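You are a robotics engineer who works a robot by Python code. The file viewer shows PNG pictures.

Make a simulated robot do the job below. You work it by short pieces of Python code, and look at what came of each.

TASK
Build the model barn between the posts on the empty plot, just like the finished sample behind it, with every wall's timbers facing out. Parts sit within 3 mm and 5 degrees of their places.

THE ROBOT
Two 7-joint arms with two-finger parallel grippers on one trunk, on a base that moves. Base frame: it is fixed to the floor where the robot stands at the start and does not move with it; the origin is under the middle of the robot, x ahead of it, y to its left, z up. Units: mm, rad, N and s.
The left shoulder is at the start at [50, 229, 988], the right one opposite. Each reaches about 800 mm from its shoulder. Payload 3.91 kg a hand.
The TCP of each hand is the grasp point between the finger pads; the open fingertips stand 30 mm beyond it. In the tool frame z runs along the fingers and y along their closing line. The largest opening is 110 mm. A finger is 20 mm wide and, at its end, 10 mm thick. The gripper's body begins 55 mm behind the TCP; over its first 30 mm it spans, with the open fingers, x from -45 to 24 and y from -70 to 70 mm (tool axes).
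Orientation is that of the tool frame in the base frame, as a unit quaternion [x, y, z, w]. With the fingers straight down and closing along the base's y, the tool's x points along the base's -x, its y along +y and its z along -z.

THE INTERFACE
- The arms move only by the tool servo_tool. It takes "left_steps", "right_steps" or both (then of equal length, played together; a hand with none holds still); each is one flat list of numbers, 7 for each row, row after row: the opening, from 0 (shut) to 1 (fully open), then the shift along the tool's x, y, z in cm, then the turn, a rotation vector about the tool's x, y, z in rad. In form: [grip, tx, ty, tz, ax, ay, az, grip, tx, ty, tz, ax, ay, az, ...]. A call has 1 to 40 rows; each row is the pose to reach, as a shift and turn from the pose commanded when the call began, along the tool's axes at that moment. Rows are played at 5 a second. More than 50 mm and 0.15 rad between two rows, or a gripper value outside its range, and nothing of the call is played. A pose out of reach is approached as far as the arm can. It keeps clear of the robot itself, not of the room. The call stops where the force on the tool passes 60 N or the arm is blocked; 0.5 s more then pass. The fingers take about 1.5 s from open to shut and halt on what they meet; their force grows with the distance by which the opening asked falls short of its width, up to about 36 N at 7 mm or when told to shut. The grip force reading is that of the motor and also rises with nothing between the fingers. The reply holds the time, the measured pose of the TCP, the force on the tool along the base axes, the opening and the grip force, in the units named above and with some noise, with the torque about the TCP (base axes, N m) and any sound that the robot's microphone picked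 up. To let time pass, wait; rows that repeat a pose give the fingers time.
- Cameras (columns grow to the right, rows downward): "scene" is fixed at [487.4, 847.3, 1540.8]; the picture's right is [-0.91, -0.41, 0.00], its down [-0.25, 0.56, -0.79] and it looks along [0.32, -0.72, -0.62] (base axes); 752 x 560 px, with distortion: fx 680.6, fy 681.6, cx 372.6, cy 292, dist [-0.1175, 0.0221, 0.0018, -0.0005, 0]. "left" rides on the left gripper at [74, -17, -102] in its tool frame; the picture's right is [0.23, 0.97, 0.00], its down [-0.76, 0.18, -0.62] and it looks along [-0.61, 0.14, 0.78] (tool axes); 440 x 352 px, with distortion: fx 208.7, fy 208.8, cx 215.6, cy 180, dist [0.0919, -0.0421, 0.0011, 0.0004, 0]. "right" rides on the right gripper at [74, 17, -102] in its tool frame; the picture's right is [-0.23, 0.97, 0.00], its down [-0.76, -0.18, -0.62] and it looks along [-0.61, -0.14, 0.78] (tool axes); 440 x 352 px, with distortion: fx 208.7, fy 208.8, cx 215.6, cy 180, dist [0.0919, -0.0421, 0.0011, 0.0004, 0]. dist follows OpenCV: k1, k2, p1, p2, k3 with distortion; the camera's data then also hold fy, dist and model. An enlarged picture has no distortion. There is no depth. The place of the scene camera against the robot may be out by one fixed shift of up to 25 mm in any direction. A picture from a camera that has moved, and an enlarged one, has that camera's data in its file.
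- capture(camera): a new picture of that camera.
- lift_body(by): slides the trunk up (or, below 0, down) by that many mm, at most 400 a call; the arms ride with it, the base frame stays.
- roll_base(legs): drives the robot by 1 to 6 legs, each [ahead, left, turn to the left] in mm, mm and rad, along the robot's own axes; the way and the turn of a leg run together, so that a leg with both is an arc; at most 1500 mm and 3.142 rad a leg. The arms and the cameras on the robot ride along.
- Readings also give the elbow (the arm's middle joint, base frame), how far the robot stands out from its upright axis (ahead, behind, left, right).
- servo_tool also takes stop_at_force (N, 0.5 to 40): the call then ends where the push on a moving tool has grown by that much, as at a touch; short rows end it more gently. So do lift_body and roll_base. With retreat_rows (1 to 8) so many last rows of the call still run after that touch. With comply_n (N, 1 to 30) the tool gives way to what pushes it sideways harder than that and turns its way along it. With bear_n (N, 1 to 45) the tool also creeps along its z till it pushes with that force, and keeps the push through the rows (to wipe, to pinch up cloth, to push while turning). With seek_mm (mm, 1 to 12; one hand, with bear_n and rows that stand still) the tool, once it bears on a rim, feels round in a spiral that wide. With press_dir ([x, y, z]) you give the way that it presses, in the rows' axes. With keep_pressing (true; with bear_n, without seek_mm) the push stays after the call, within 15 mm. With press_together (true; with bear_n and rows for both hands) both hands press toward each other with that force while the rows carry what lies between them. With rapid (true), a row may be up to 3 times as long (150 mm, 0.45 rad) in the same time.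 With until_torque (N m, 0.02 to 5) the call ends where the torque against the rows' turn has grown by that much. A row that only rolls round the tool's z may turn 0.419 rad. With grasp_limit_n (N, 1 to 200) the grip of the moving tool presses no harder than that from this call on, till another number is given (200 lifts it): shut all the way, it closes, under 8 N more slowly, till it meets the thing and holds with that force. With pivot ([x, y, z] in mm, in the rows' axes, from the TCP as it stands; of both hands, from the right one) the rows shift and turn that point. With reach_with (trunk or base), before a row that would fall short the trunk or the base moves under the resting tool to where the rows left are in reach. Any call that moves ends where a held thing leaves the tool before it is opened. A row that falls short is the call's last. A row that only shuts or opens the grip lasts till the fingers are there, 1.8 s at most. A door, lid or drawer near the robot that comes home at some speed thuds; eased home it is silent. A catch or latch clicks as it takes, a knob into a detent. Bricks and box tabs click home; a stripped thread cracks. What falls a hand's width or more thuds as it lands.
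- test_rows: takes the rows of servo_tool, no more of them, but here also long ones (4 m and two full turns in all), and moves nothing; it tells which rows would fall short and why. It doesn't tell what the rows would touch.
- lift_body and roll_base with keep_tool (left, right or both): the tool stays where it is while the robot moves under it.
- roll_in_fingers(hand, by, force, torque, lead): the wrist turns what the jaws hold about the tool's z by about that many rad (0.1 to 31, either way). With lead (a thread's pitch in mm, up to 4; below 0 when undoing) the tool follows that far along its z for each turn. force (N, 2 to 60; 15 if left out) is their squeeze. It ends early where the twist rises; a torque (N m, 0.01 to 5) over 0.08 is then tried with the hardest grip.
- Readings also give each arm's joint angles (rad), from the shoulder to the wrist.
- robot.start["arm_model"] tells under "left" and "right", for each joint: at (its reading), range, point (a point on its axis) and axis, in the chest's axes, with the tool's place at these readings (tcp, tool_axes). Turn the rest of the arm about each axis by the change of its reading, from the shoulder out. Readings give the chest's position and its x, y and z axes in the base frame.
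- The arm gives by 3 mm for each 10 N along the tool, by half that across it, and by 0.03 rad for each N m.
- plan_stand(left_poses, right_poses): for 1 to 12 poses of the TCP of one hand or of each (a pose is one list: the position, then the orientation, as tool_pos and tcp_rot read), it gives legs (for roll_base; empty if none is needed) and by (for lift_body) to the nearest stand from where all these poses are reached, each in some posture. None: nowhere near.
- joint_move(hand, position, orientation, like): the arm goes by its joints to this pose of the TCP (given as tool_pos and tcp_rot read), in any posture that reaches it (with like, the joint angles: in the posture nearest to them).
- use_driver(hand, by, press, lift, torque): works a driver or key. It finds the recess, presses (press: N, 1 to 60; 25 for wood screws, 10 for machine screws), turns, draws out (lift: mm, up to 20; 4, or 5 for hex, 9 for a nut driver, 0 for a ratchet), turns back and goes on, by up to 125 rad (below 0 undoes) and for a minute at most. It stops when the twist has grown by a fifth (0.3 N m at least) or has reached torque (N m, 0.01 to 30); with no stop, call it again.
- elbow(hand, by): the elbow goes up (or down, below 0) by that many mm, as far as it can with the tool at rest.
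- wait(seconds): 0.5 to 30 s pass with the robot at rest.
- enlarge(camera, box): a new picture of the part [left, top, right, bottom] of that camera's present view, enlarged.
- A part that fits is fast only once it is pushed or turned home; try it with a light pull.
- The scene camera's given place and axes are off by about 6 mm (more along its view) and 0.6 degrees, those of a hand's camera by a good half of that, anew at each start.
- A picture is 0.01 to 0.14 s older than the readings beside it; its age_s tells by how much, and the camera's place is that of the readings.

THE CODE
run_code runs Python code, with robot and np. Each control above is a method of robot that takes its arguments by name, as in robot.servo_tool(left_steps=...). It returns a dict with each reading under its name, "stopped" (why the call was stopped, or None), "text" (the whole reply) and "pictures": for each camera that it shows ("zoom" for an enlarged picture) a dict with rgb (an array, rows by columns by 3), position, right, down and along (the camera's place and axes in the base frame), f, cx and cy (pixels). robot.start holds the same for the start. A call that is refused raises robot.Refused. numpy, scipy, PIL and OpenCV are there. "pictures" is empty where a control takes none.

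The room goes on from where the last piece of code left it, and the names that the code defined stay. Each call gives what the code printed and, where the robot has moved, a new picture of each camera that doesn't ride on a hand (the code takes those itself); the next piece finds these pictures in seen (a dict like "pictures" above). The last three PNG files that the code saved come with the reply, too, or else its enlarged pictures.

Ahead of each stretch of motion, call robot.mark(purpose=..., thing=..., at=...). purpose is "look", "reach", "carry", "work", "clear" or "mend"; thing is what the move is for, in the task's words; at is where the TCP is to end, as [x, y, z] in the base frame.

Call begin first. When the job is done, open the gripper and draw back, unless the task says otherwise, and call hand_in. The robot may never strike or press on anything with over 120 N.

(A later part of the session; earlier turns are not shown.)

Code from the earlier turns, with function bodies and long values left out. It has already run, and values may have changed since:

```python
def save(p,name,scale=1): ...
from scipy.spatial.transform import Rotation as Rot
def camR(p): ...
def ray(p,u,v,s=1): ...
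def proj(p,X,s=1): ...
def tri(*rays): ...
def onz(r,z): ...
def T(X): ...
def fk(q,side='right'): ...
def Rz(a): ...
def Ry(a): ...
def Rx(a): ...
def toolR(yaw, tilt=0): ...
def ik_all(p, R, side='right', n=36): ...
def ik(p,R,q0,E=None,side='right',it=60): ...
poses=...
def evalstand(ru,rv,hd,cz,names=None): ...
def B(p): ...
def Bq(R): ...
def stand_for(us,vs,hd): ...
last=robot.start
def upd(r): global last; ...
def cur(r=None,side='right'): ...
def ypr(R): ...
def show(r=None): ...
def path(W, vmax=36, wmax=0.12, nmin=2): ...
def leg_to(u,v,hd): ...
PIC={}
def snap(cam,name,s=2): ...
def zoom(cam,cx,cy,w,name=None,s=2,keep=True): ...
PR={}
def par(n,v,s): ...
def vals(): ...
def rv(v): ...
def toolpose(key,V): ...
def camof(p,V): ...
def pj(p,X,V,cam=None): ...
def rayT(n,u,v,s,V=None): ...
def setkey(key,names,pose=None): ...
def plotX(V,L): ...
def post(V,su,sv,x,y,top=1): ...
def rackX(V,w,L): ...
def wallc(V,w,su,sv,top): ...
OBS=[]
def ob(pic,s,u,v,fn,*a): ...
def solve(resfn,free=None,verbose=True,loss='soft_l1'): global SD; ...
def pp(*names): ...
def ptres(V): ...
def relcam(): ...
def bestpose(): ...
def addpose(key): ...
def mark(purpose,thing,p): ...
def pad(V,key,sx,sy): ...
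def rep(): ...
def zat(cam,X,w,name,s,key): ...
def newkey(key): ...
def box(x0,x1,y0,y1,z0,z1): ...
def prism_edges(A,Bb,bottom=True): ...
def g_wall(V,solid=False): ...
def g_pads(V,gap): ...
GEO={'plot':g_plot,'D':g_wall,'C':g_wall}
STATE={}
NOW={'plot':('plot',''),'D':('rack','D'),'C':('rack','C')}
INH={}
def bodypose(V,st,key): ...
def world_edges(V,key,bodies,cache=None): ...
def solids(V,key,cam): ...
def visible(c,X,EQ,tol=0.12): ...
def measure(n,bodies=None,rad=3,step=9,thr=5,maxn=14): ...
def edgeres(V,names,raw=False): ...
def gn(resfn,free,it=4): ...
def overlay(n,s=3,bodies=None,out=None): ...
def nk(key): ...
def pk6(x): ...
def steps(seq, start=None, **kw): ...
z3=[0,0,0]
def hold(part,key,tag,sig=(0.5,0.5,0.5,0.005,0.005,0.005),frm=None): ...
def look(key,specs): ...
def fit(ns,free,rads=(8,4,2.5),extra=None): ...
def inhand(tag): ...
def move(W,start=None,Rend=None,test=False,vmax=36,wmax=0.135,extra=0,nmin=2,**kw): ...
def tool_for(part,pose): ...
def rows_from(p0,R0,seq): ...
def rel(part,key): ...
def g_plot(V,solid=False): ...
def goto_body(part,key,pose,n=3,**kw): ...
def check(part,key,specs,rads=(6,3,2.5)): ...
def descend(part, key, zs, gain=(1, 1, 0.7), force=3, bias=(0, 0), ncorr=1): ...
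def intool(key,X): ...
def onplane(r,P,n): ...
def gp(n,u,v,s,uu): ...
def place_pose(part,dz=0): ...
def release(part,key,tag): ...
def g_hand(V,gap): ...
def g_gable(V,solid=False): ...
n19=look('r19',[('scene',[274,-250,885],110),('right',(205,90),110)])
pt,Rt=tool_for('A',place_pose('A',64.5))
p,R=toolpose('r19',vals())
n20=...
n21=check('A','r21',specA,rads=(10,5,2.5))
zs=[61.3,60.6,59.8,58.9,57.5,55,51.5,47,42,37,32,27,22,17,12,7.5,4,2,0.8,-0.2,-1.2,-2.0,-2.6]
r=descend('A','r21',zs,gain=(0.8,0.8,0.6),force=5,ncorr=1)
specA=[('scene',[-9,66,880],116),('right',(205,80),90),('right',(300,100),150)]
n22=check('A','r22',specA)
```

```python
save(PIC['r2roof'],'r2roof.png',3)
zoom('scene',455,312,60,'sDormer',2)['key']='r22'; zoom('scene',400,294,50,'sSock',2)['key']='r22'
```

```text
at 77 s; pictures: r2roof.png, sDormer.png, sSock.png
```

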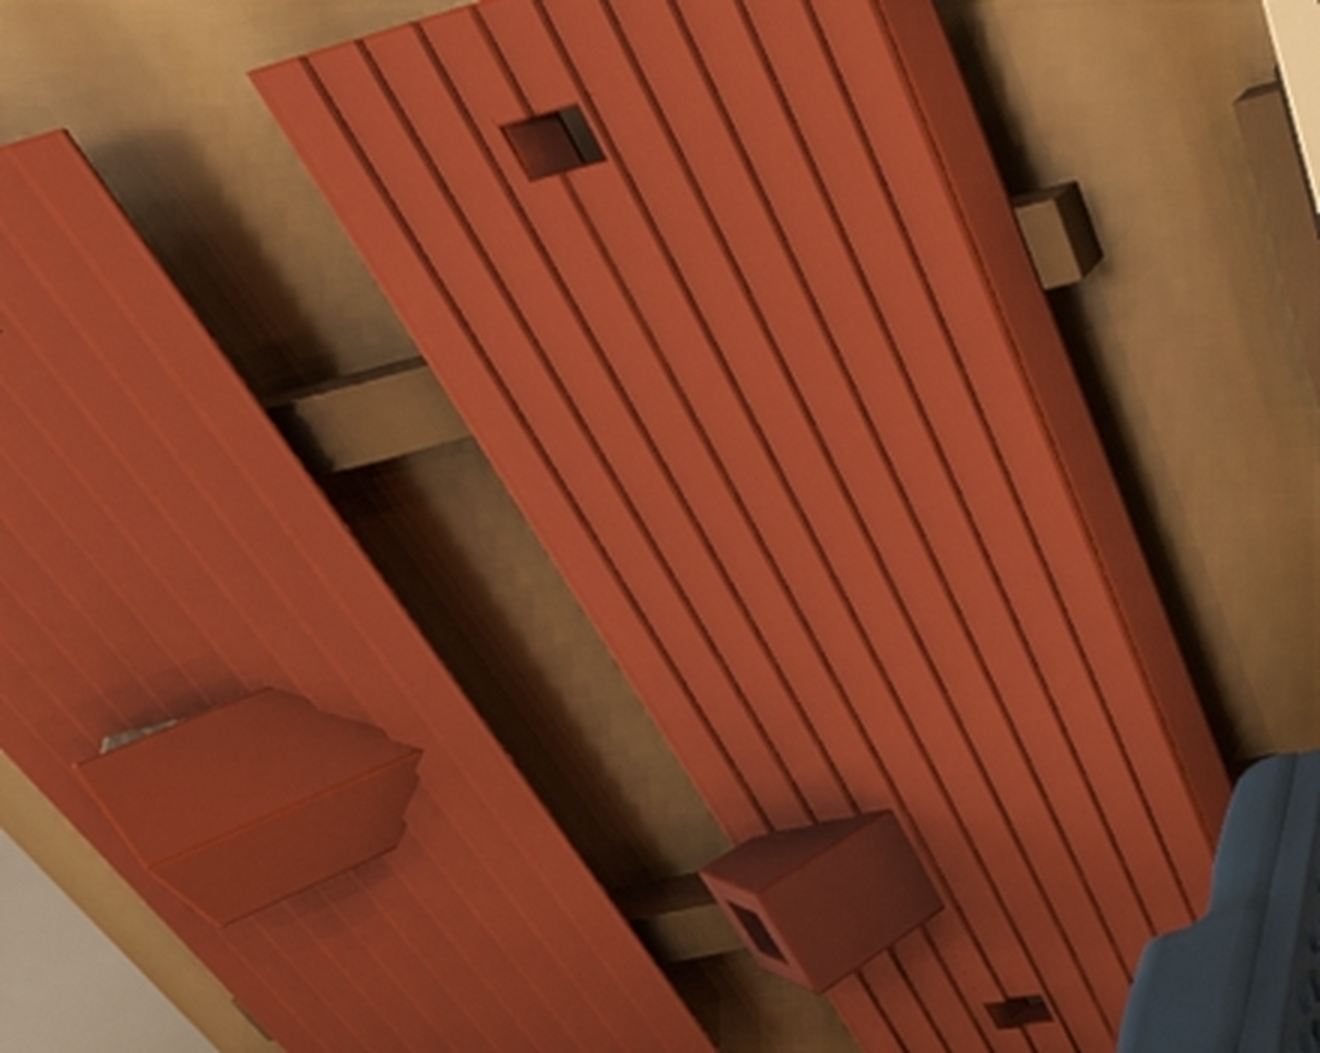

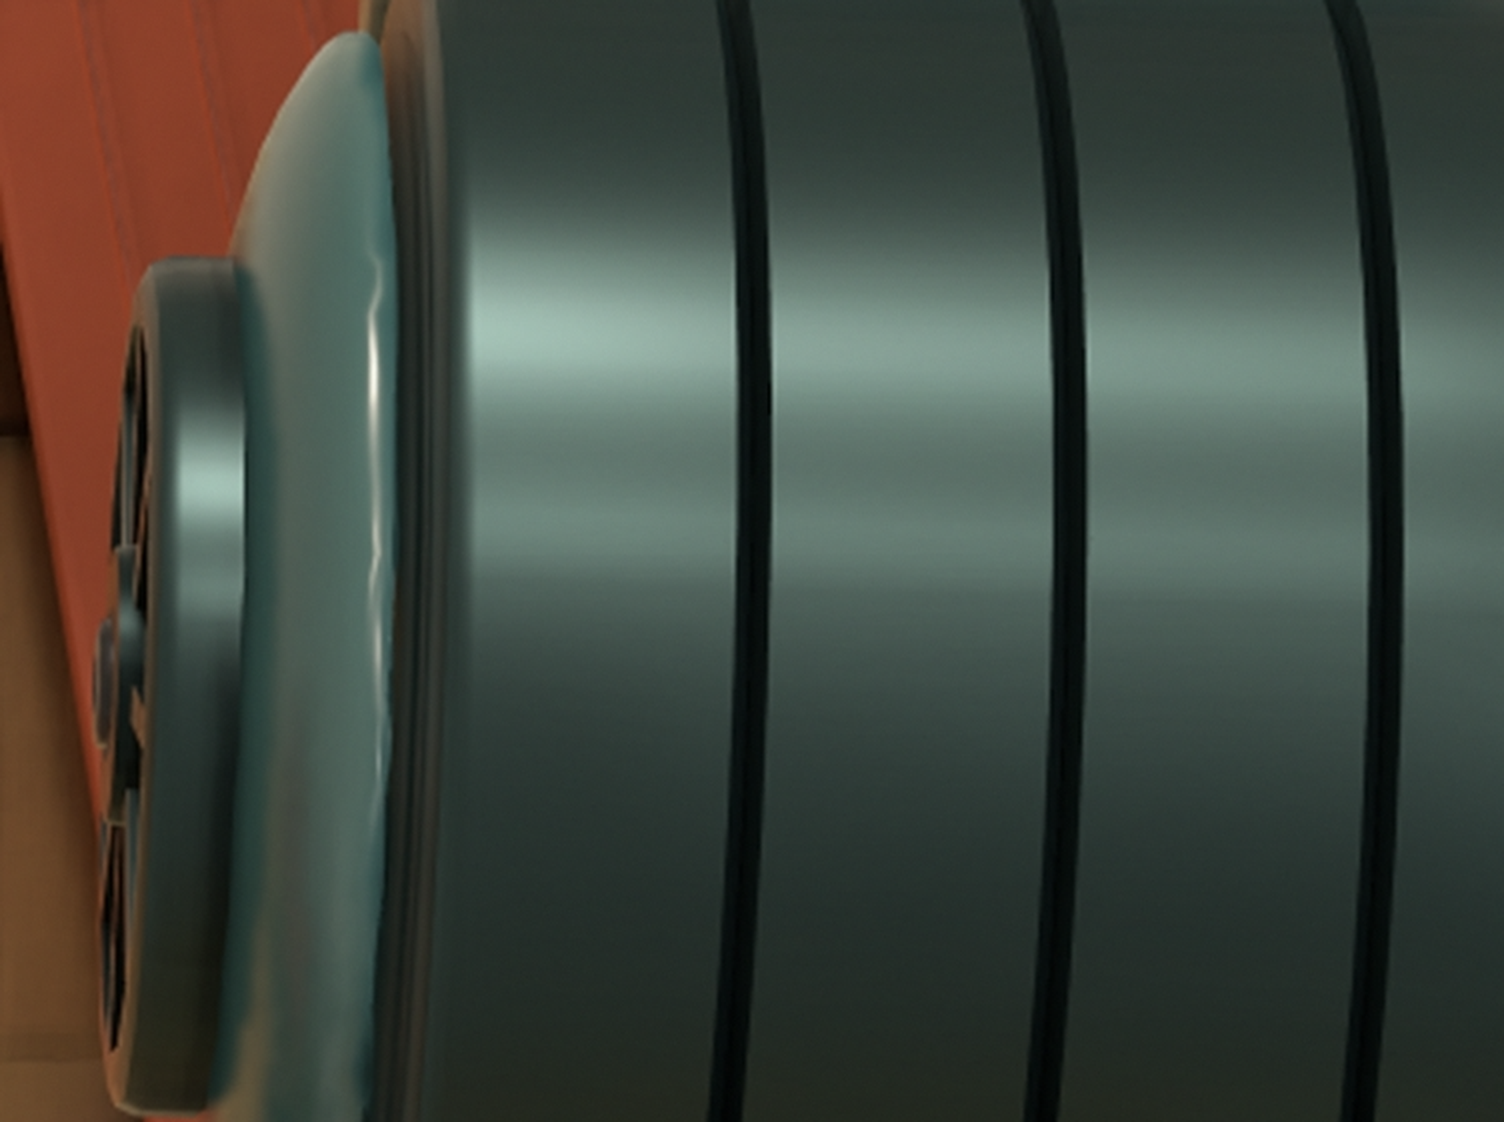

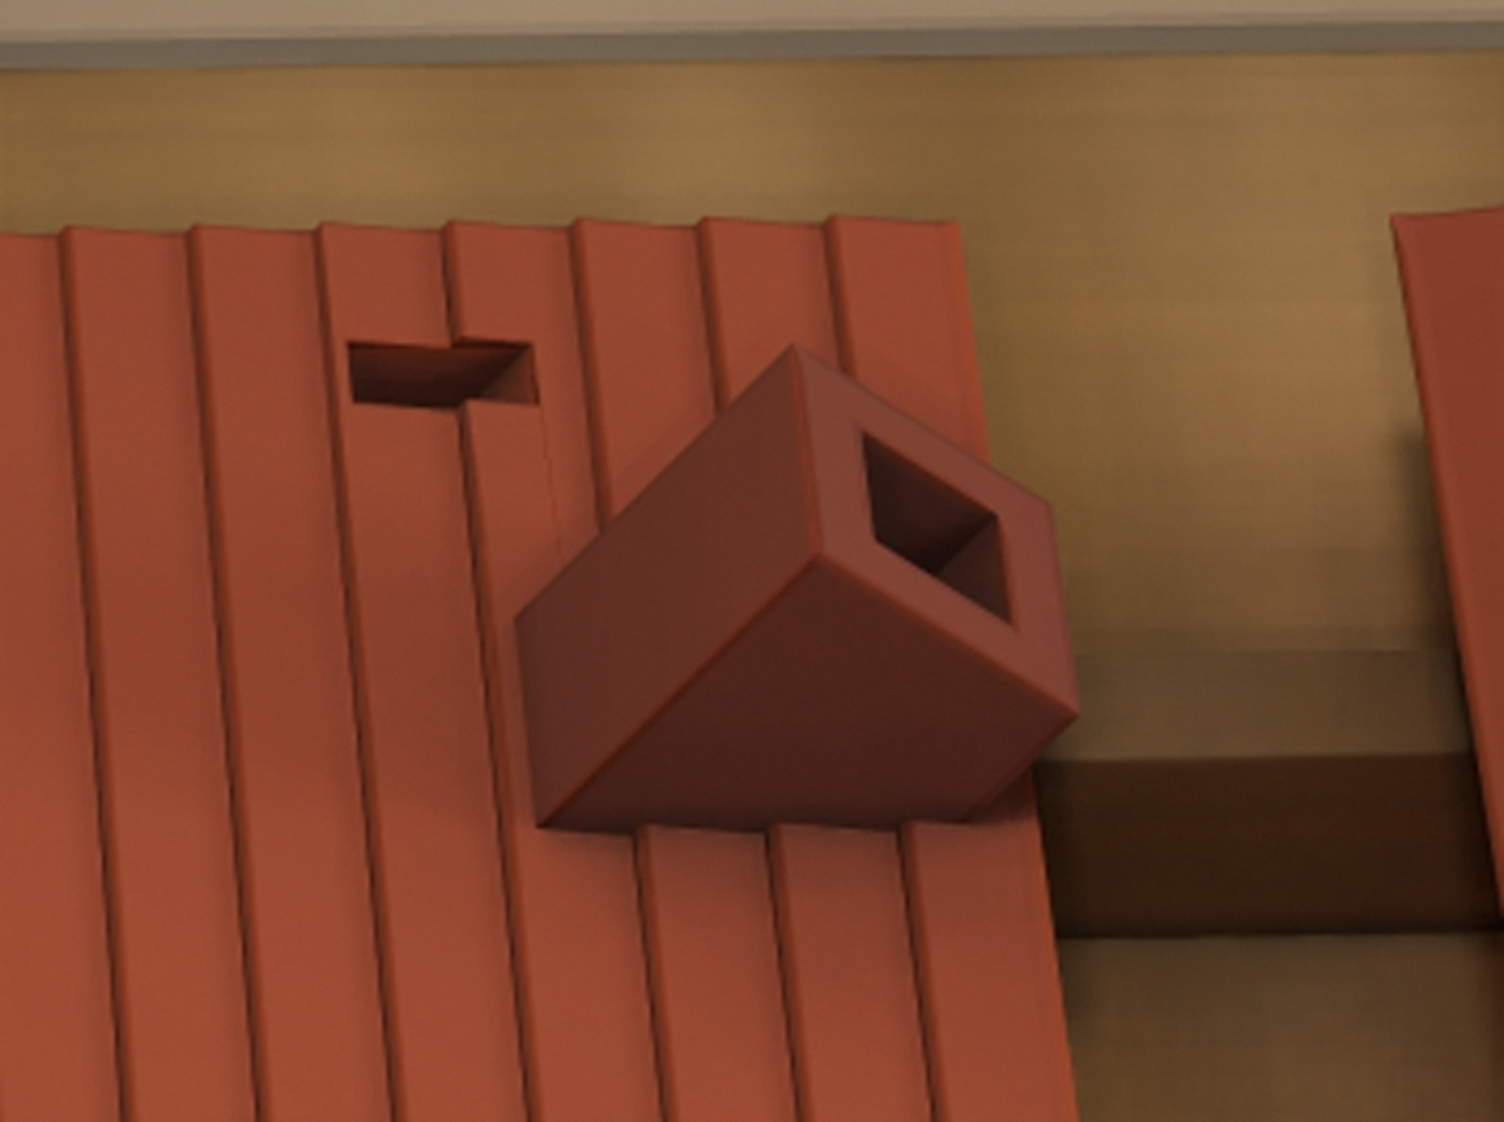

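```python
for n,v,s in [('al',38,0.3),('x0',0.5,1.5),('x1',62,4),('tv',7.5,2),('L',84,4),('hw',4.5,1),('hyw',3.2,1),('hy',70.13,0.3),('sx0',4,4),('sx1',24,4),('sy',-42,5),('sw',10,2),('sz',14,6),('shw',5.3,1.5),
              ('dx',40,5),('dw',11,3),('dz0',-5,6),('dz1',4,6),('dox',41,5),('dow',13,3),('dy',0,2)]: par(n,v,s)
for tag,pos,y in [('S',[14,-263,836],0.62),('M',[-24,-263,836],180.62)]:
    INH['r'+tag]=(np.array(pos,float),Rz(y)@Ry(-38))
    for k,s in zip(pk6('r'+tag),(8,8,8,.002,.002,.01)): par(k,0,s)
    for k in STATE: STATE[k][tag]=('free','r'+tag)
    NOW[tag]=('free','r'+tag)
def zt(V,x,top=1): return -x*np.tan(np.radians(V['al']))+top*V['tv']
def xat(V,z): return (V['tv']-z)/np.tan(np.radians(V['al']))
def LP_(V,what,*a):
    if what=='c': x=V['x1'] if a[0] else V['x0']; return [x,a[1]*V['L'],zt(V,x,a[2])]
    if what=='h': x=26.05+a[0]*V['hw']; return [x,a[1]*(V['hy']+a[2]*V['hyw']),zt(V,x)+0.15]
    if what=='s': x=V['sx1'] if a[0] else V['sx0']; return [x,V['sy']+a[1]*V['sw'],V['sz'] if a[2] else zt(V,x)]
    if what=='sh': return [(V['sx0']+V['sx1'])/2+a[0]*V['shw'],V['sy']+a[1]*V['shw'],V['sz']]
    if what=='dfoot': return [V['dx'],V['dy']+a[0]*V['dw'],zt(V,V['dx'])]
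    if what=='deave': return [V['dox'] if a[1] else xat(V,V['dz0']),V['dy']+a[0]*V['dow'],V['dz0']]
    if what=='dridge': return [V['dox'] if a[0] else xat(V,V['dz1']),V['dy'],V['dz1']]
def rp(V,tag,*a):
    p,R=bodypose(V,('free','r'+tag),None); return p+R@np.array(LP_(V,*a))
OBS0=OBS; OBS=[]
def obs(pic,s,L):
    for q in L: ob(pic,s,q[0],q[1],rp,*q[2:])
obs('roof2',2,[(67,164,'S','c',1,-1,1),(579,158,'S','c',0,-1,1),(678,924,'S','c',0,1,1),(99,932,'S','c',1,1,1),(66,964,'S','c',1,1,0),(642,954,'S','c',0,1,0),(31,198,'S','c',1,-1,0),
 (753,156,'M','c',0,1,1),(1263,147,'M','c',1,1,1),(1452,907,'M','c',1,-1,1),(878,920,'M','c',0,-1,1),(910,949,'M','c',0,-1,0),(1482,939,'M','c',1,-1,0),
 (390,835,'S','h',1,1,-1),(393,864,'S','h',1,1,1),(472,835,'S','h',-1,1,-1),(476,864,'S','h',-1,1,1),(1057,824,'M','h',-1,-1,-1),(1141,822,'M','h',1,-1,-1),(1146,851,'M','h',1,-1,1),(937,199,'M','h',-1,1,1),(1016,221,'M','h',1,1,-1),
 (1242,562,'M','dfoot',-1),(1180,483,'M','deave',-1,1),(1020,574,'M','deave',-1,0),(1131,374,'M','dridge',1),(894,511,'M','dridge',0),(1149,353,'M','deave',1,1)])
obs('sSock',2,[(795,343,'S','s',1,-1,1),(820,553,'S','s',1,1,1),(1080,714,'S','s',0,1,1),(1054,502,'S','s',0,-1,1),(538,826,'S','s',1,1,0),(516,619,'S','s',1,-1,0),
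 (863,432,'S','sh',1,-1),(875,539,'S','sh',1,1),(997,517,'S','sh',-1,-1),(1011,626,'S','sh',-1,1),(348,342,'S','h',1,-1,1),(353,403,'S','h',1,-1,-1),(532,344,'S','h',-1,-1,1),(539,404,'S','h',-1,-1,-1)])
obs('r2roof',3,[(247,73,'S','c',0,1,1),(65,129,'M','c',0,-1,1),(499,126,'S','h',-1,1,1),(579,104,'S','h',1,1,1),(608,161,'S','h',1,1,-1),(529,182,'S','h',-1,1,-1),(983,1004,'S','h',-1,-1,-1),(1055,1021,'S','h',1,-1,1),
 (699,872,'S','s',0,1,1),(757,894,'S','s',1,1,1),(816,996,'S','s',1,-1,1),(889,810,'S','s',1,1,0),(945,908,'S','s',1,-1,0),
 (73,765,'M','deave',-1,1),(268,687,'M','deave',-1,0),(423,749,'M','dridge',0),(148,868,'M','dridge',1),(221,925,'M','deave',1,1),(104,738,'M','dfoot',-1)])
obs('r2',3,[(177,616,'M','c',1,1,1),(334,587,'M','c',0,1,1),(397,579,'S','c',0,-1,1),(359,52,'S','c',1,1,1),(385,46,'S','c',1,1,0)])
rfree=['al','x0','x1','tv','L','hw','hyw','hy','sx0','sx1','sy','sw','sz','shw','dx','dw','dz0','dz1','dox','dow','dy']
solve(ptres,rfree+pk6('rS')+pk6('rM')); e=(ptres(vals())*0.6).reshape(-1,2); print(e.std(),[(OBS[i][0],OBS[i][3],e[i]) for i in np.argsort(-np.abs(e).max(1))[:4]])
pp(*rfree); V=vals()
for t in 'SM': p,R=bodypose(V,NOW[t],None); print(t,p,Rot.from_matrix(R).as_euler('ZYX',degrees=True))
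OBSR=OBS; OBS=OBS0
```

```text
0.5779159048179243 [('roof2', ('M', 'dridge', 1), array([-2.19,  0.21])), ('r2roof', ('M', 'c', 0, -1, 1), array([-2.17, -0.27])), ('roof2', ('S', 'c', 0, 1, 1), array([ 0.51, -1.49])), ('r2', ('M', 'c', 0, 1, 1), array([1.39, 0.75]))]
al=37.84±0.11  x0=0.61±0.08  x1=61.84±0.09  tv=7.68±0.13  L=84.81±0.11  hw=4.41±0.03  hyw=3.02±0.05  hy=70.01±0.09  sx0=3.79±0.09  sx1=23.63±0.05  sy=-36.42±0.10  sw=9.92±0.06  sz=14.85±0.17  shw=5.18±0.04  dx=47.88±0.14  dw=12.77±0.22  dz0=-10.01±0.19  dz1=-0.06±0.18  dox=49.54±0.12  dow=14.70±0.12  dy=0.19±0.15
S [  11.82 -263.8   832.52] [  0.59 -38.01  -0.05]
M [ -22.72 -264.02  832.66] [-179.42  -37.97    0.08]
at 77 s; pictures: none, as the robot has not moved
```

```python
PR['al'][0]=PR['al'][1]=37.9; PR['al'][2]=0.05
def g_roof(V,kind,solid=False):
    x0,x1,L=V['x0'],V['x1'],V['L']; f=lambda x,t=1:zt(V,x,t)
    if solid:
        S=[np.array([[x,y,f(x,t)] for x in (x0,x1) for y in (-L,L) for t in (0,1)])]
        if kind=='S': S.append(np.array([[x,V['sy']+s*V['sw'],z] for x in (V['sx0'],V['sx1']) for s in (1,-1) for z in (f(x),V['sz'])]))
        else:
            S.append(np.array([LP_(V,'deave',s,k) for s in (1,-1) for k in (0,1)]+[LP_(V,'dridge',k) for k in (0,1)]))
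            S.append(np.array([LP_(V,'dfoot',s) for s in (1,-1)]+[[x,V['dy']+s*V['dw'],V['dz0']] for s in (1,-1) for x in (V['dx'],xat(V,V['dz0']))]))
        return S
    E=[]
    for x in (x0,x1):
        for t in (0,1): E.append([(x,-L,f(x,t)+(0.5 if (t and x==x1) else 0)),(x,L,f(x,t)+(0.5 if (t and x==x1) else 0))])
        for y in (-L,L): E.append([(x,y,f(x,0)),(x,y,f(x,1))])
    for y in (-L,L):
        E.append([(x0,y,f(x0,0)),(x1,y,f(x1,0))]); E.append([(x0,y,f(x0,1)+0.3),(x1,y,f(x1,1)+0.3)])
    for s in (1,-1):
        q=[LP_(V,'h',a,s,b) for a,b in ((1,1),(1,-1),(-1,-1),(-1,1))]; E+=[[q[i],q[(i+1)%4]] for i in range(4)]
    if kind=='S':
        cs=((1,1),(1,-1),(0,-1),(0,1)); A=np.array([LP_(V,'s',a,b,0) for a,b in cs]); Bb=np.array([LP_(V,'s',a,b,1) for a,b in cs]); E+=prism_edges(A,Bb,False)
        q=[LP_(V,'sh',a,b) for a,b in ((1,1),(1,-1),(-1,-1),(-1,1))]; E+=[[q[i],q[(i+1)%4]] for i in range(4)]
    else:
        for s in (1,-1):
            E+=[[LP_(V,'deave',s,0),LP_(V,'deave',s,1)],[LP_(V,'deave',s,1),LP_(V,'dridge',1)],[LP_(V,'dfoot',s),[V['dx'],V['dy']+s*V['dw'],V['dz0']]]]
        E.append([LP_(V,'dridge',0),LP_(V,'dridge',1)])
    return np.array(E,float)
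GEO['S']=lambda V,solid=False:g_roof(V,'S',solid); GEO['M']=lambda V,solid=False:g_roof(V,'M',solid)
def withR(V):
    global OBS
    OBS=OBSR; r=ptres(V); OBS=OBS0; return r
RP_=['roof2','sSock','r2roof']
for n in RP_: measure(n,bodies=['S','M'],rad=2.5)
gn(lambda V:np.r_[edgeres(V,RP_),withR(V)*0.5],rfree+pk6('rS')+pk6('rM')); pp(*rfree); V=vals()
for t in 'SM': p,R=bodypose(V,NOW[t],None); print(t,p,Rot.from_matrix(R).as_euler('ZYX',degrees=True))
overlay('roof2',2,['S','M'])
def place_pose(part,dz=0):
    V=vals()
    if part in 'SM': return plotX(V,[0,0,2.1+V['gh']+dz])[0],Rz(V['pyaw']+(0 if part=='S' else 180))
    L,y={'D':([V['a'],0],180),'C':([-V['a'],0],0),'A':([0,V['b']],-90),'B':([0,-V['b']],90)}[part]
    return plotX(V,[*L,dz+2.1])[0],Rz(V['pyaw']+y)
def grip_local(part):
    V=vals(); lean=np.radians(23)   # outward lean of the hand on the mounted roof
    up=np.array([np.sin(lean),0,np.cos(lean)]); ex=np.array([np.cos(lean),0,-np.sin(lean)])
    xc,y=(26.5,V['dy']) if part=='M' else (2.5,V['sy'])
    corner=np.array([xc,y,zt(V,xc)+3.0]); tcp=corner+10*ex+30.5*up
    tx=ex if part=='S' else -ex; tz=-up
    return tcp,np.c_[tx,np.cross(tz,tx),tz]
for part in 'MS':
    gp0,gR=grip_local(part); p,R=bodypose(V,NOW[part],None); a=(p+R@gp0,R@gR); p,R=place_pose(part); b=(p+R@gp0,R@gR)
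    print(part,'grasp',a[0],ypr(a[1]),'place',b[0],ypr(b[1]))
    poses[part+'g']=(a[0],0,ypr(a[1])[1]); poses[part+'p']=(b[0],0,ypr(b[1])[1]); poses[part+'h']=(b[0]+[0,0,35],0,ypr(b[1])[1])
poses['chim']=([115,-143,885],0,0); poses['chimP']=([5,-40,990],0,0)
s=stand_for(-412,3,6.2); evalstand(s[0],s[1],6.2,1165,['Mg','Mp','Mh','Sg','Sp','Sh','chim','chimP'])
```

```text
al=37.9253±0.0415  x0=0.54±0.03  x1=61.89±0.04  tv=7.71±0.06  L=84.83±0.08  hw=4.45±0.02  hyw=3.08±0.03  hy=70.06±0.06  sx0=3.86±0.08  sx1=23.81±0.07  sy=-36.41±0.10  sw=10.03±0.03  sz=14.88±0.09  shw=5.31±0.02  dx=47.89±0.06  dw=13.22±0.13  dz0=-10.39±0.13  dz1=-0.11±0.14  dox=49.73±0.09  dow=14.44±0.08  dy=0.03±0.12
S [  11.81 -263.72  832.6 ] [  0.54 -38.11   0.05]
M [ -22.62 -264.24  832.56] [-179.41  -38.02    0.01]
M grasp [ -51.37 -264.55  873.09] [ 0.59 15.02  0.16] place [-56.25  -4.61 944.74] [  0.6  -23.    -0.23]
S grasp [  10.44 -300.17  873.06] [  0.56 -15.11  -0.18] place [ 15.37 -40.25 963.44] [ 0.6  23.    0.23]
stand -486.439400655295 225.2606029643591 6.2 1165 shoulder [-412.    3. 1165.]
  chim 554  45:0.05(j3)/-163 60:0.36(j3)/-182 75:0.71(j6)/-193 90:0.58(j6)/-196 105:0.45(j6)/-190 120:0.34(j6)/-176 135:0.24(j6)/-155 150:0.16(j6)/-129
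  chimP 419  60:0.09(j3)/-210 75:0.47(j3)/-233 90:0.41(j6)/-240 105:0.21(j6)/-233 120:0.01(j6)/-211
  Mg 501  60:0.07(j3)/-271 75:0.51(j6)/-281 90:0.34(j6)/-281 105:0.18(j6)/-270 120:0.03(j6)/-251
  Mp 285  75:0.21(j4)/-262 90:0.21(j4)/-271 105:0.21(j4)/-262 120:0.21(j4)/-234 135:0.08(j6)/-191
  Mh 282  75:0.20(j4)/-263 90:0.20(j4)/-272 105:0.20(j4)/-263 120:0.18(j6)/-236
  Sg 493  75:0.74(j3)/-295 90:0.87(j6)/-293 105:0.70(j6)/-282 120:0.55(j6)/-261 135:0.41(j6)/-234 150:0.29(j6)/-201
  Sp 504  60:0.29(j3)/-169 75:0.30(j6)/-186 90:0.15(j6)/-191
  Sh 504  60:0.27(j3)/-169 75:0.25(j6)/-186 90:0.09(j6)/-192
at 77 s; pictures: roof2_ov.png
```

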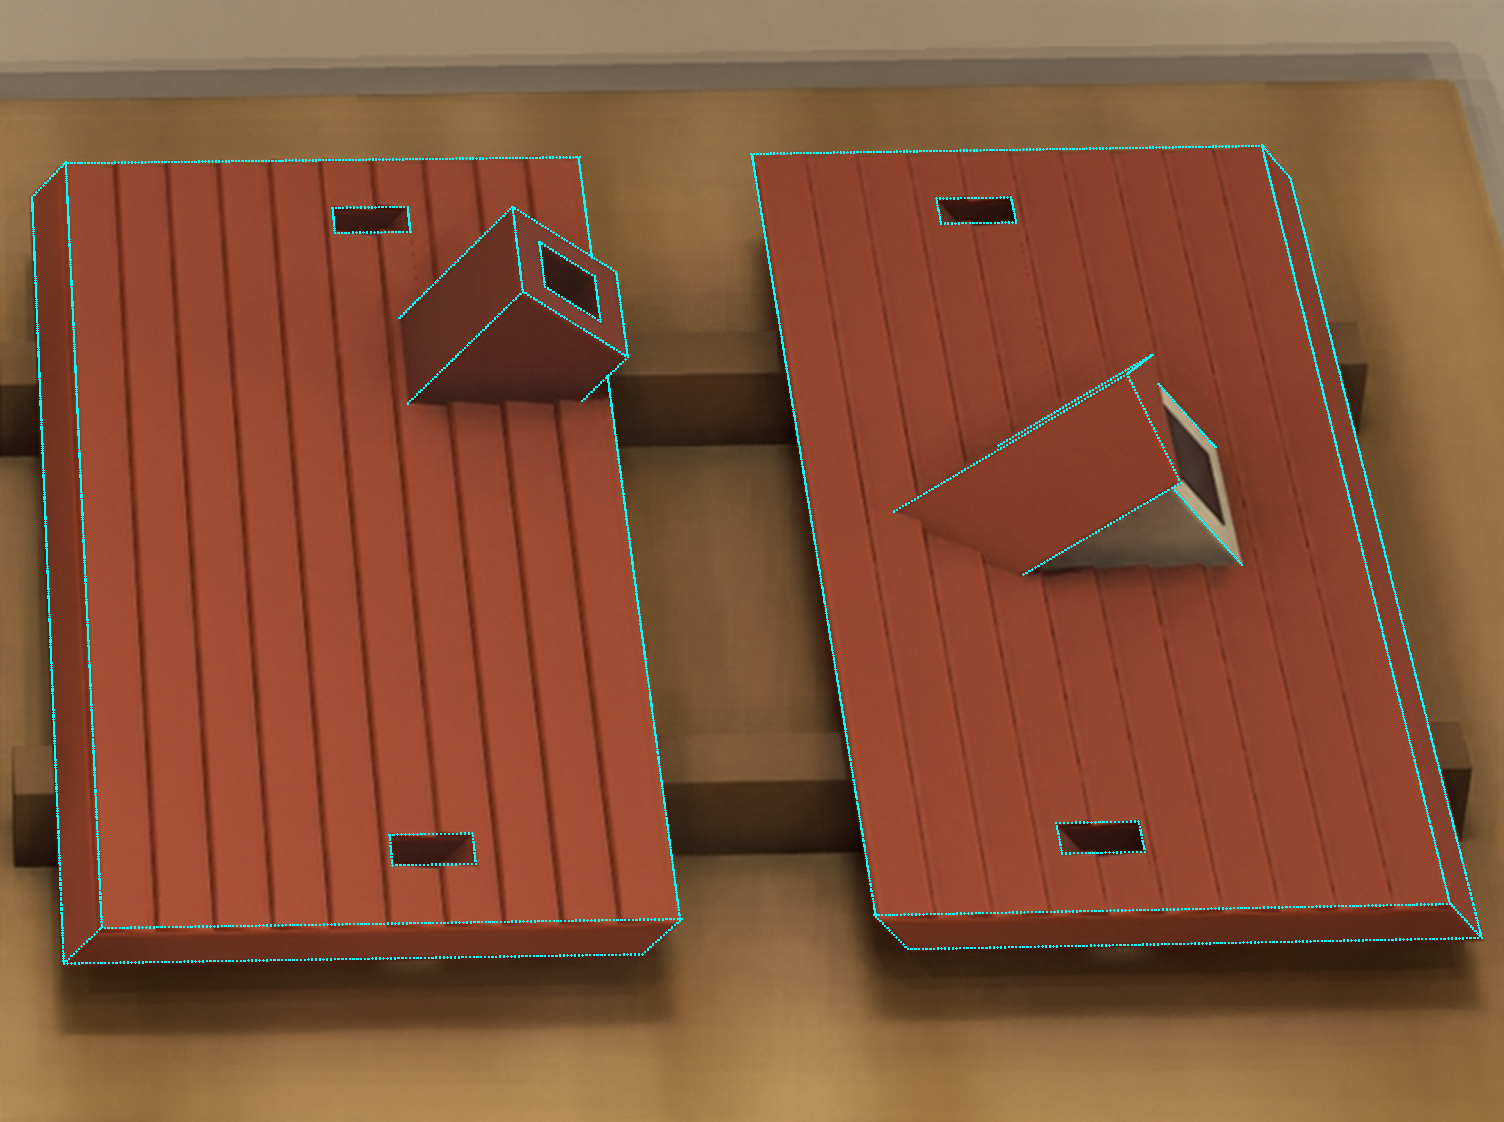

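```python
p,R=toolpose('r22',vals()); V=vals()
mark('clear','left gable with the loft door',[p[0],p[1],978])
r=steps([(20,z3,z3)])
INH['fA']=place_pose('A'); NOW['A']=('free','fA')
for k,s in zip(pk6('fA'),(.4,.3,.3,.005,.003,.004)): par(k,0,s)
r=move([[p[0],p[1],978,0.5,0,22]],start=(p,R),vmax=30)
gp0,gR=grip_local('M'); pb,Rb=bodypose(V,NOW['M'],None); pg,Rg=pb+Rb@gp0,Rb@gR
mark('reach','front roof panel with the dormer',pg)
d=Rz(-6.2)@np.array([-150,0,0]); r=upd(robot.roll_base(legs=[[float(d[0]),float(d[1]),0.0]],keep_tool='right')); show()
pre=pg-Rg[:,2]*38
r=move([[-22,-90,985,0.6,6,34],[pre[0]+6,pre[1]+15,pre[2]+26,0.6,14.5,46],[*pre,0.6,15,46]],Rend=Rg,vmax=36,extra=2)
if r:
    newkey('r23'); STATE['r23']=dict(NOW)
    n23=look('r23',[('scene',[-51,-264,865],110),('right',(215,130),150),('right',(110,120),200),('right',(330,110),200)])
    fit(n23,nk('r23'),rads=(8,4,2.5)); p,R=toolpose('r23',vals()); print(p,ypr(R),'to go',R.T@(pg-p))
    overlay(n23[0],2); overlay(n23[1],3); snap('right','r23',2)
```

```text
t 77.2 stop None TCP [ -9.39  65.47 915.3 ] yaw/lean [ 0.49 -0.11  0.03] F [ 0.45 -0.22 -0.1 ] M [ 0.03 -0.    0.02] gap 20.4 grip 0.1
   q [ 1.65  1.   -1.89  2.37 -1.73  1.36  1.49] elbow [ -51.65 -225.33 1171.4 ] chest [-335.83  224.91 1163.9 ]
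5 rows: every row is in reach
t 78.9 stop None TCP [ -9.48  65.52 980.  ] yaw/lean [ 0.71  0.11 -0.03] F [-0.    0.45 -0.2 ] M [ 0.   -0.01 -0.02] gap 22.3 grip 0.0
   q [ 1.77  1.02 -1.77  2.4  -1.52  1.48  1.46] elbow [ -57.02 -228.83 1196.7 ] chest [-335.83  224.91 1163.9 ]
t 82.6 stop None TCP [-11.43  64.02 980.2 ] yaw/lean [ 0.6   0.09 -0.14] F [ 0.   -0.22 -0.4 ] M [ 0.    0.   -0.01] gap 22.3 grip 0.0
   q [ 1.74  0.84 -1.76  1.82 -1.48  1.48  1.06] elbow [-171.96 -188.91 1194.8 ] chest [-485.16  224.42 1161.4 ]
15 rows: every row is in reach
t 85.6 stop None TCP [ -41.64 -264.59  910.4 ] yaw/lean [ 0.73 14.94 -0.06] F [0.36 0.05 0.5 ] M [0.01 0.   0.02] gap 45.4 grip 0.1
   q [ 1.62  1.32 -1.85  1.34 -1.47  1.6   0.11] elbow [-286.43 -281.05 1158.2 ] chest [-486.99  223.87 1160.1 ]
r23 [ -41.75 -265.06  910.01] [ 0.68 14.96 -0.02]
edges [174, 72, 110, 62] [0.33, 0.28, 0.19, 0.29]
[ -41.75 -264.54  910.01] [ 0.69 14.89 -0.07] to go [ 0.18  0.06 38.15]
at 86 s; pictures: scene, r23_0_ov.png, r23_1_ov.png, r23.png
```

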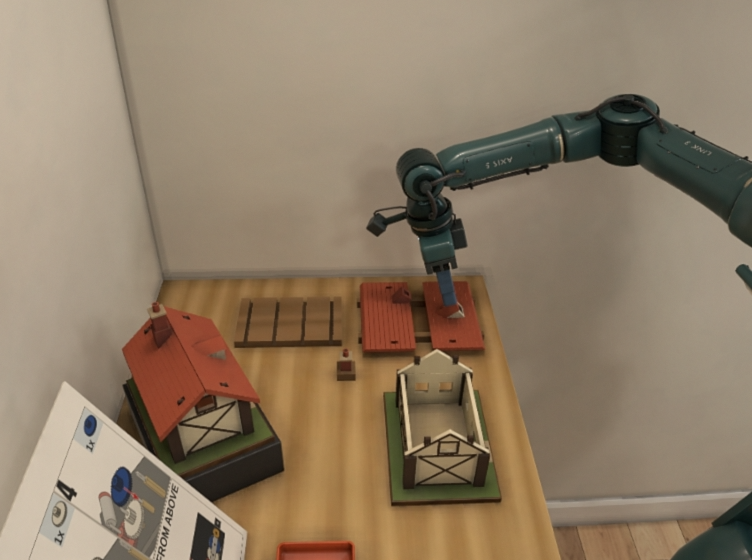

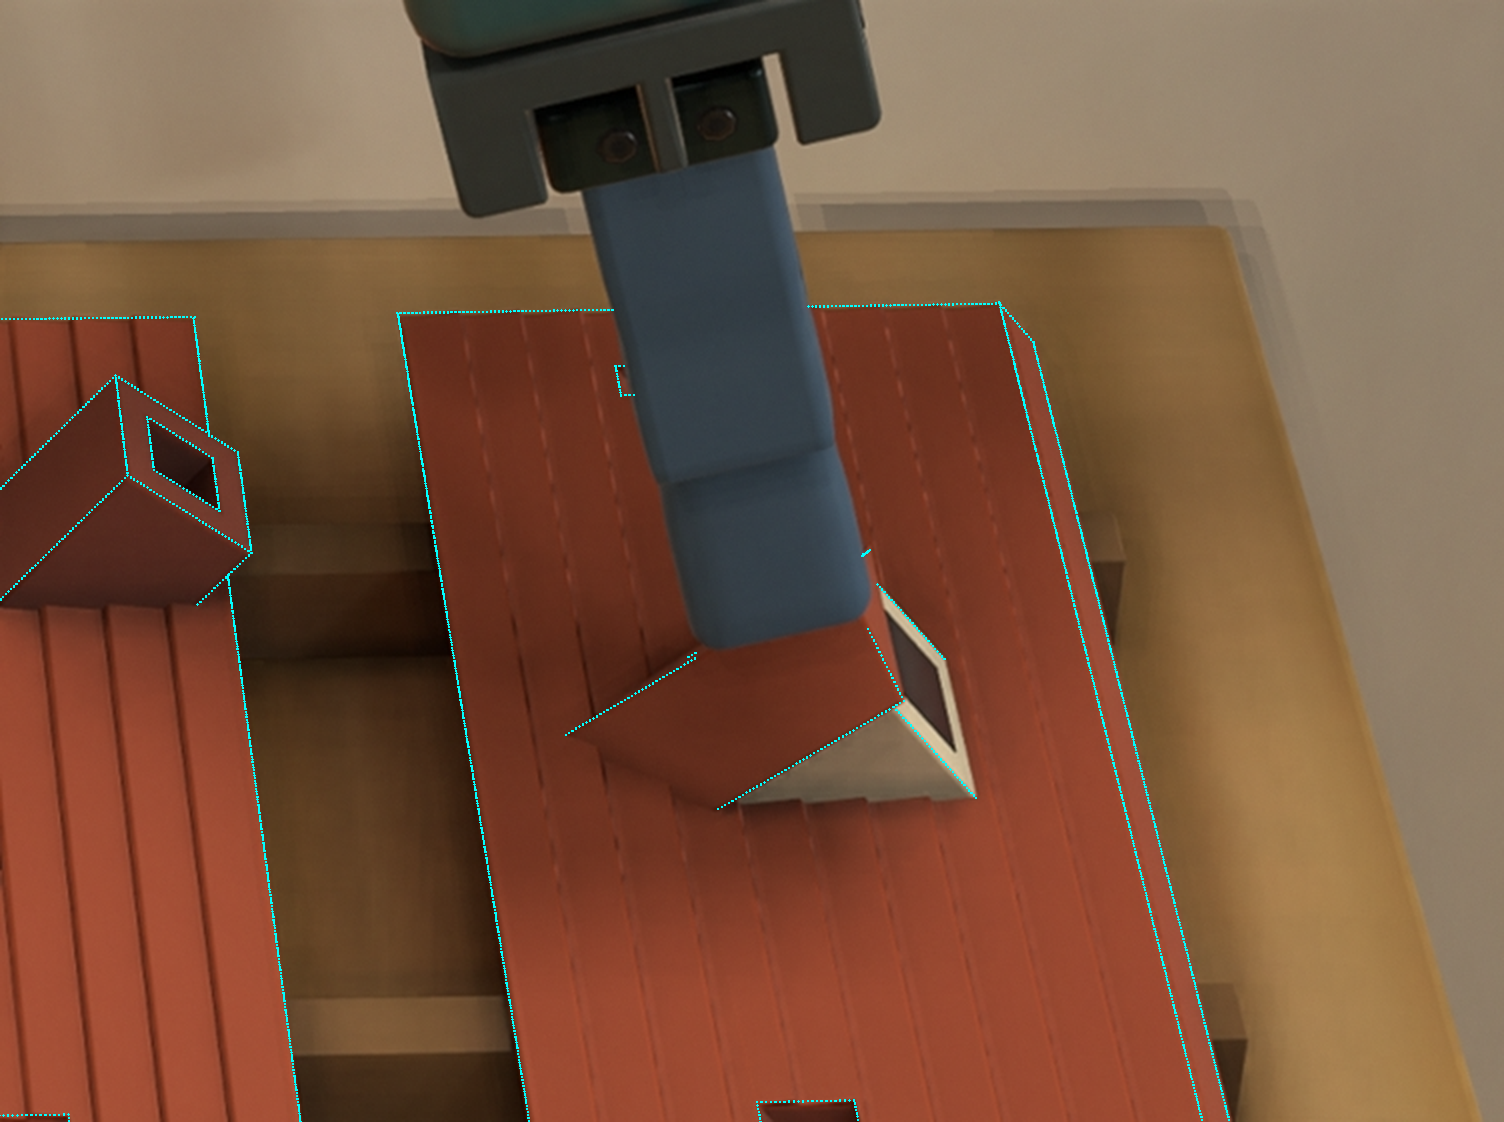

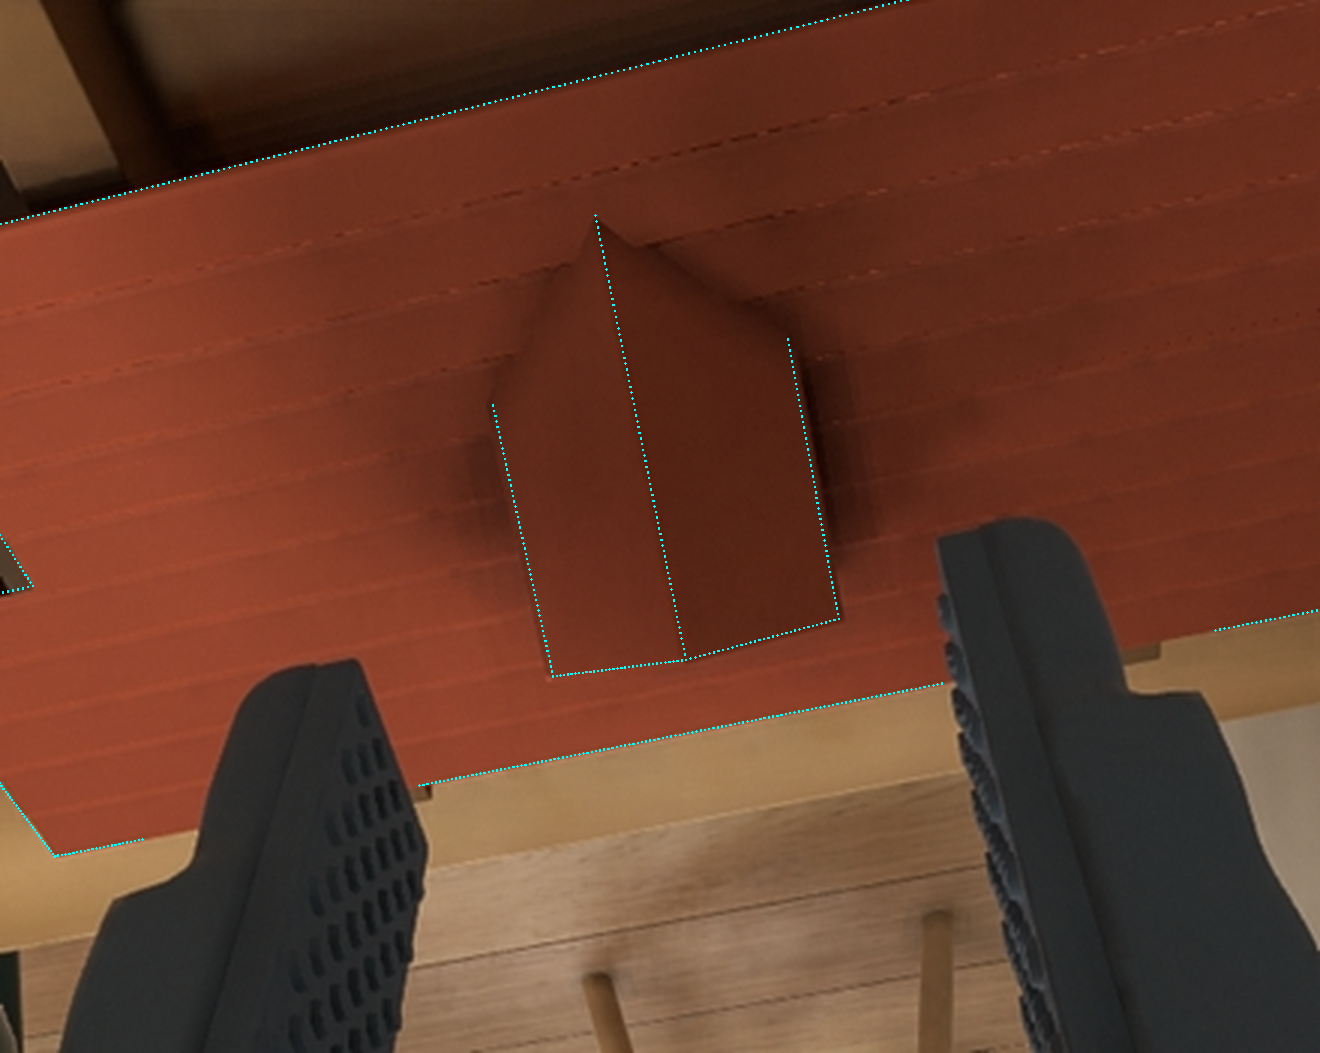

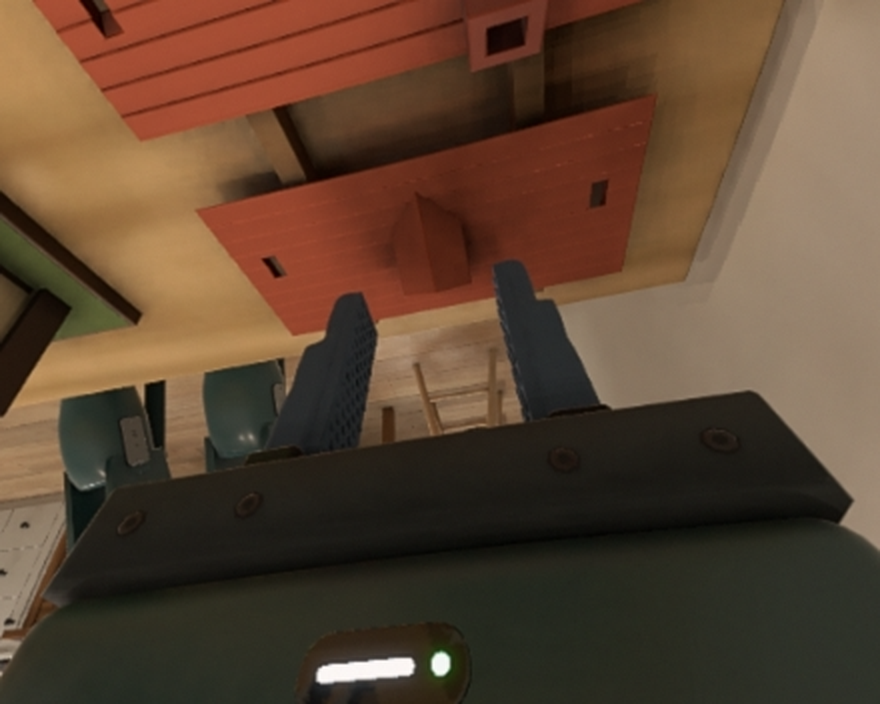

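```python
p,R=toolpose('r23',vals())
r=move([[*pg,0.6,15,38]],start=(p,R),Rend=Rg,vmax=14,extra=1)
r=steps([(0,z3,z3),(0,z3,z3)])
newkey('r24'); STATE['r24']=dict(NOW)
specMg=[('scene',[-51,-264,850],110),('right',(215,110),150),('right',(110,120),200),('right',(330,110),200)]
n24=look('r24',specMg)
fit(n24,nk('r24'),rads=(8,4,2.5)); hold('M','r24','hM',sig=(1,1,1,.01,.01,.01))
fit(n24,nk('r24')+pk6('hM'),rads=(5,3,2.5)); pp(*pk6('hM')); p,R=toolpose('r24',vals()); print(p,ypr(R),'to go',R.T@(pg-p))
overlay(n24[0],2); overlay(n24[1],3); overlay(n24[3],3)
```

```text
7 rows: every row is in reach
t 87.5 stop None TCP [ -50.83 -262.67  874.2 ] yaw/lean [ 0.67 15.04  0.39] F [ 0.41 -0.31  1.3 ] M [0.02 0.   0.01] gap 38.6 grip 0.0
   q [ 1.54  1.32 -1.87  1.36 -1.48  1.51  0.12] elbow [-286.17 -280.96 1151.7 ] chest [-486.99  223.87 1160.1 ]
t 88.3 stop None TCP [ -50.79 -262.8   874.3 ] yaw/lean [ 0.68 14.9   0.3 ] F [ 0.81 -0.84  0.6 ] M [ 0.   -0.01  0.03] gap 29.1 grip 35.7
   q [ 1.54  1.32 -1.87  1.36 -1.48  1.51  0.12] elbow [-286.17 -280.96 1151.7 ] chest [-486.99  223.87 1160.1 ]
r24 [ -50.8  -263.59  874.4 ] [ 0.64 14.89  0.34]
edges [173, 40, 78, 68] [0.41, 0.24, 0.26, 0.33]
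edges [183, 40, 78, 68] [0.34, 0.12, 0.17, 0.24]
hMx=0.10±0.03  hMy=-0.15±0.05  hMz=-0.28±0.07  hMrx=-0.0010±0.0008  hMry=0.0011±0.0009  hMrz=-0.0006±0.0004
[ -51.35 -263.55  874.44] [ 0.57 14.96  0.36] to go [0.31 1.   1.31]
at 88 s; pictures: scene, r24_0_ov.png, r24_1_ov.png, r24_3_ov.png
```

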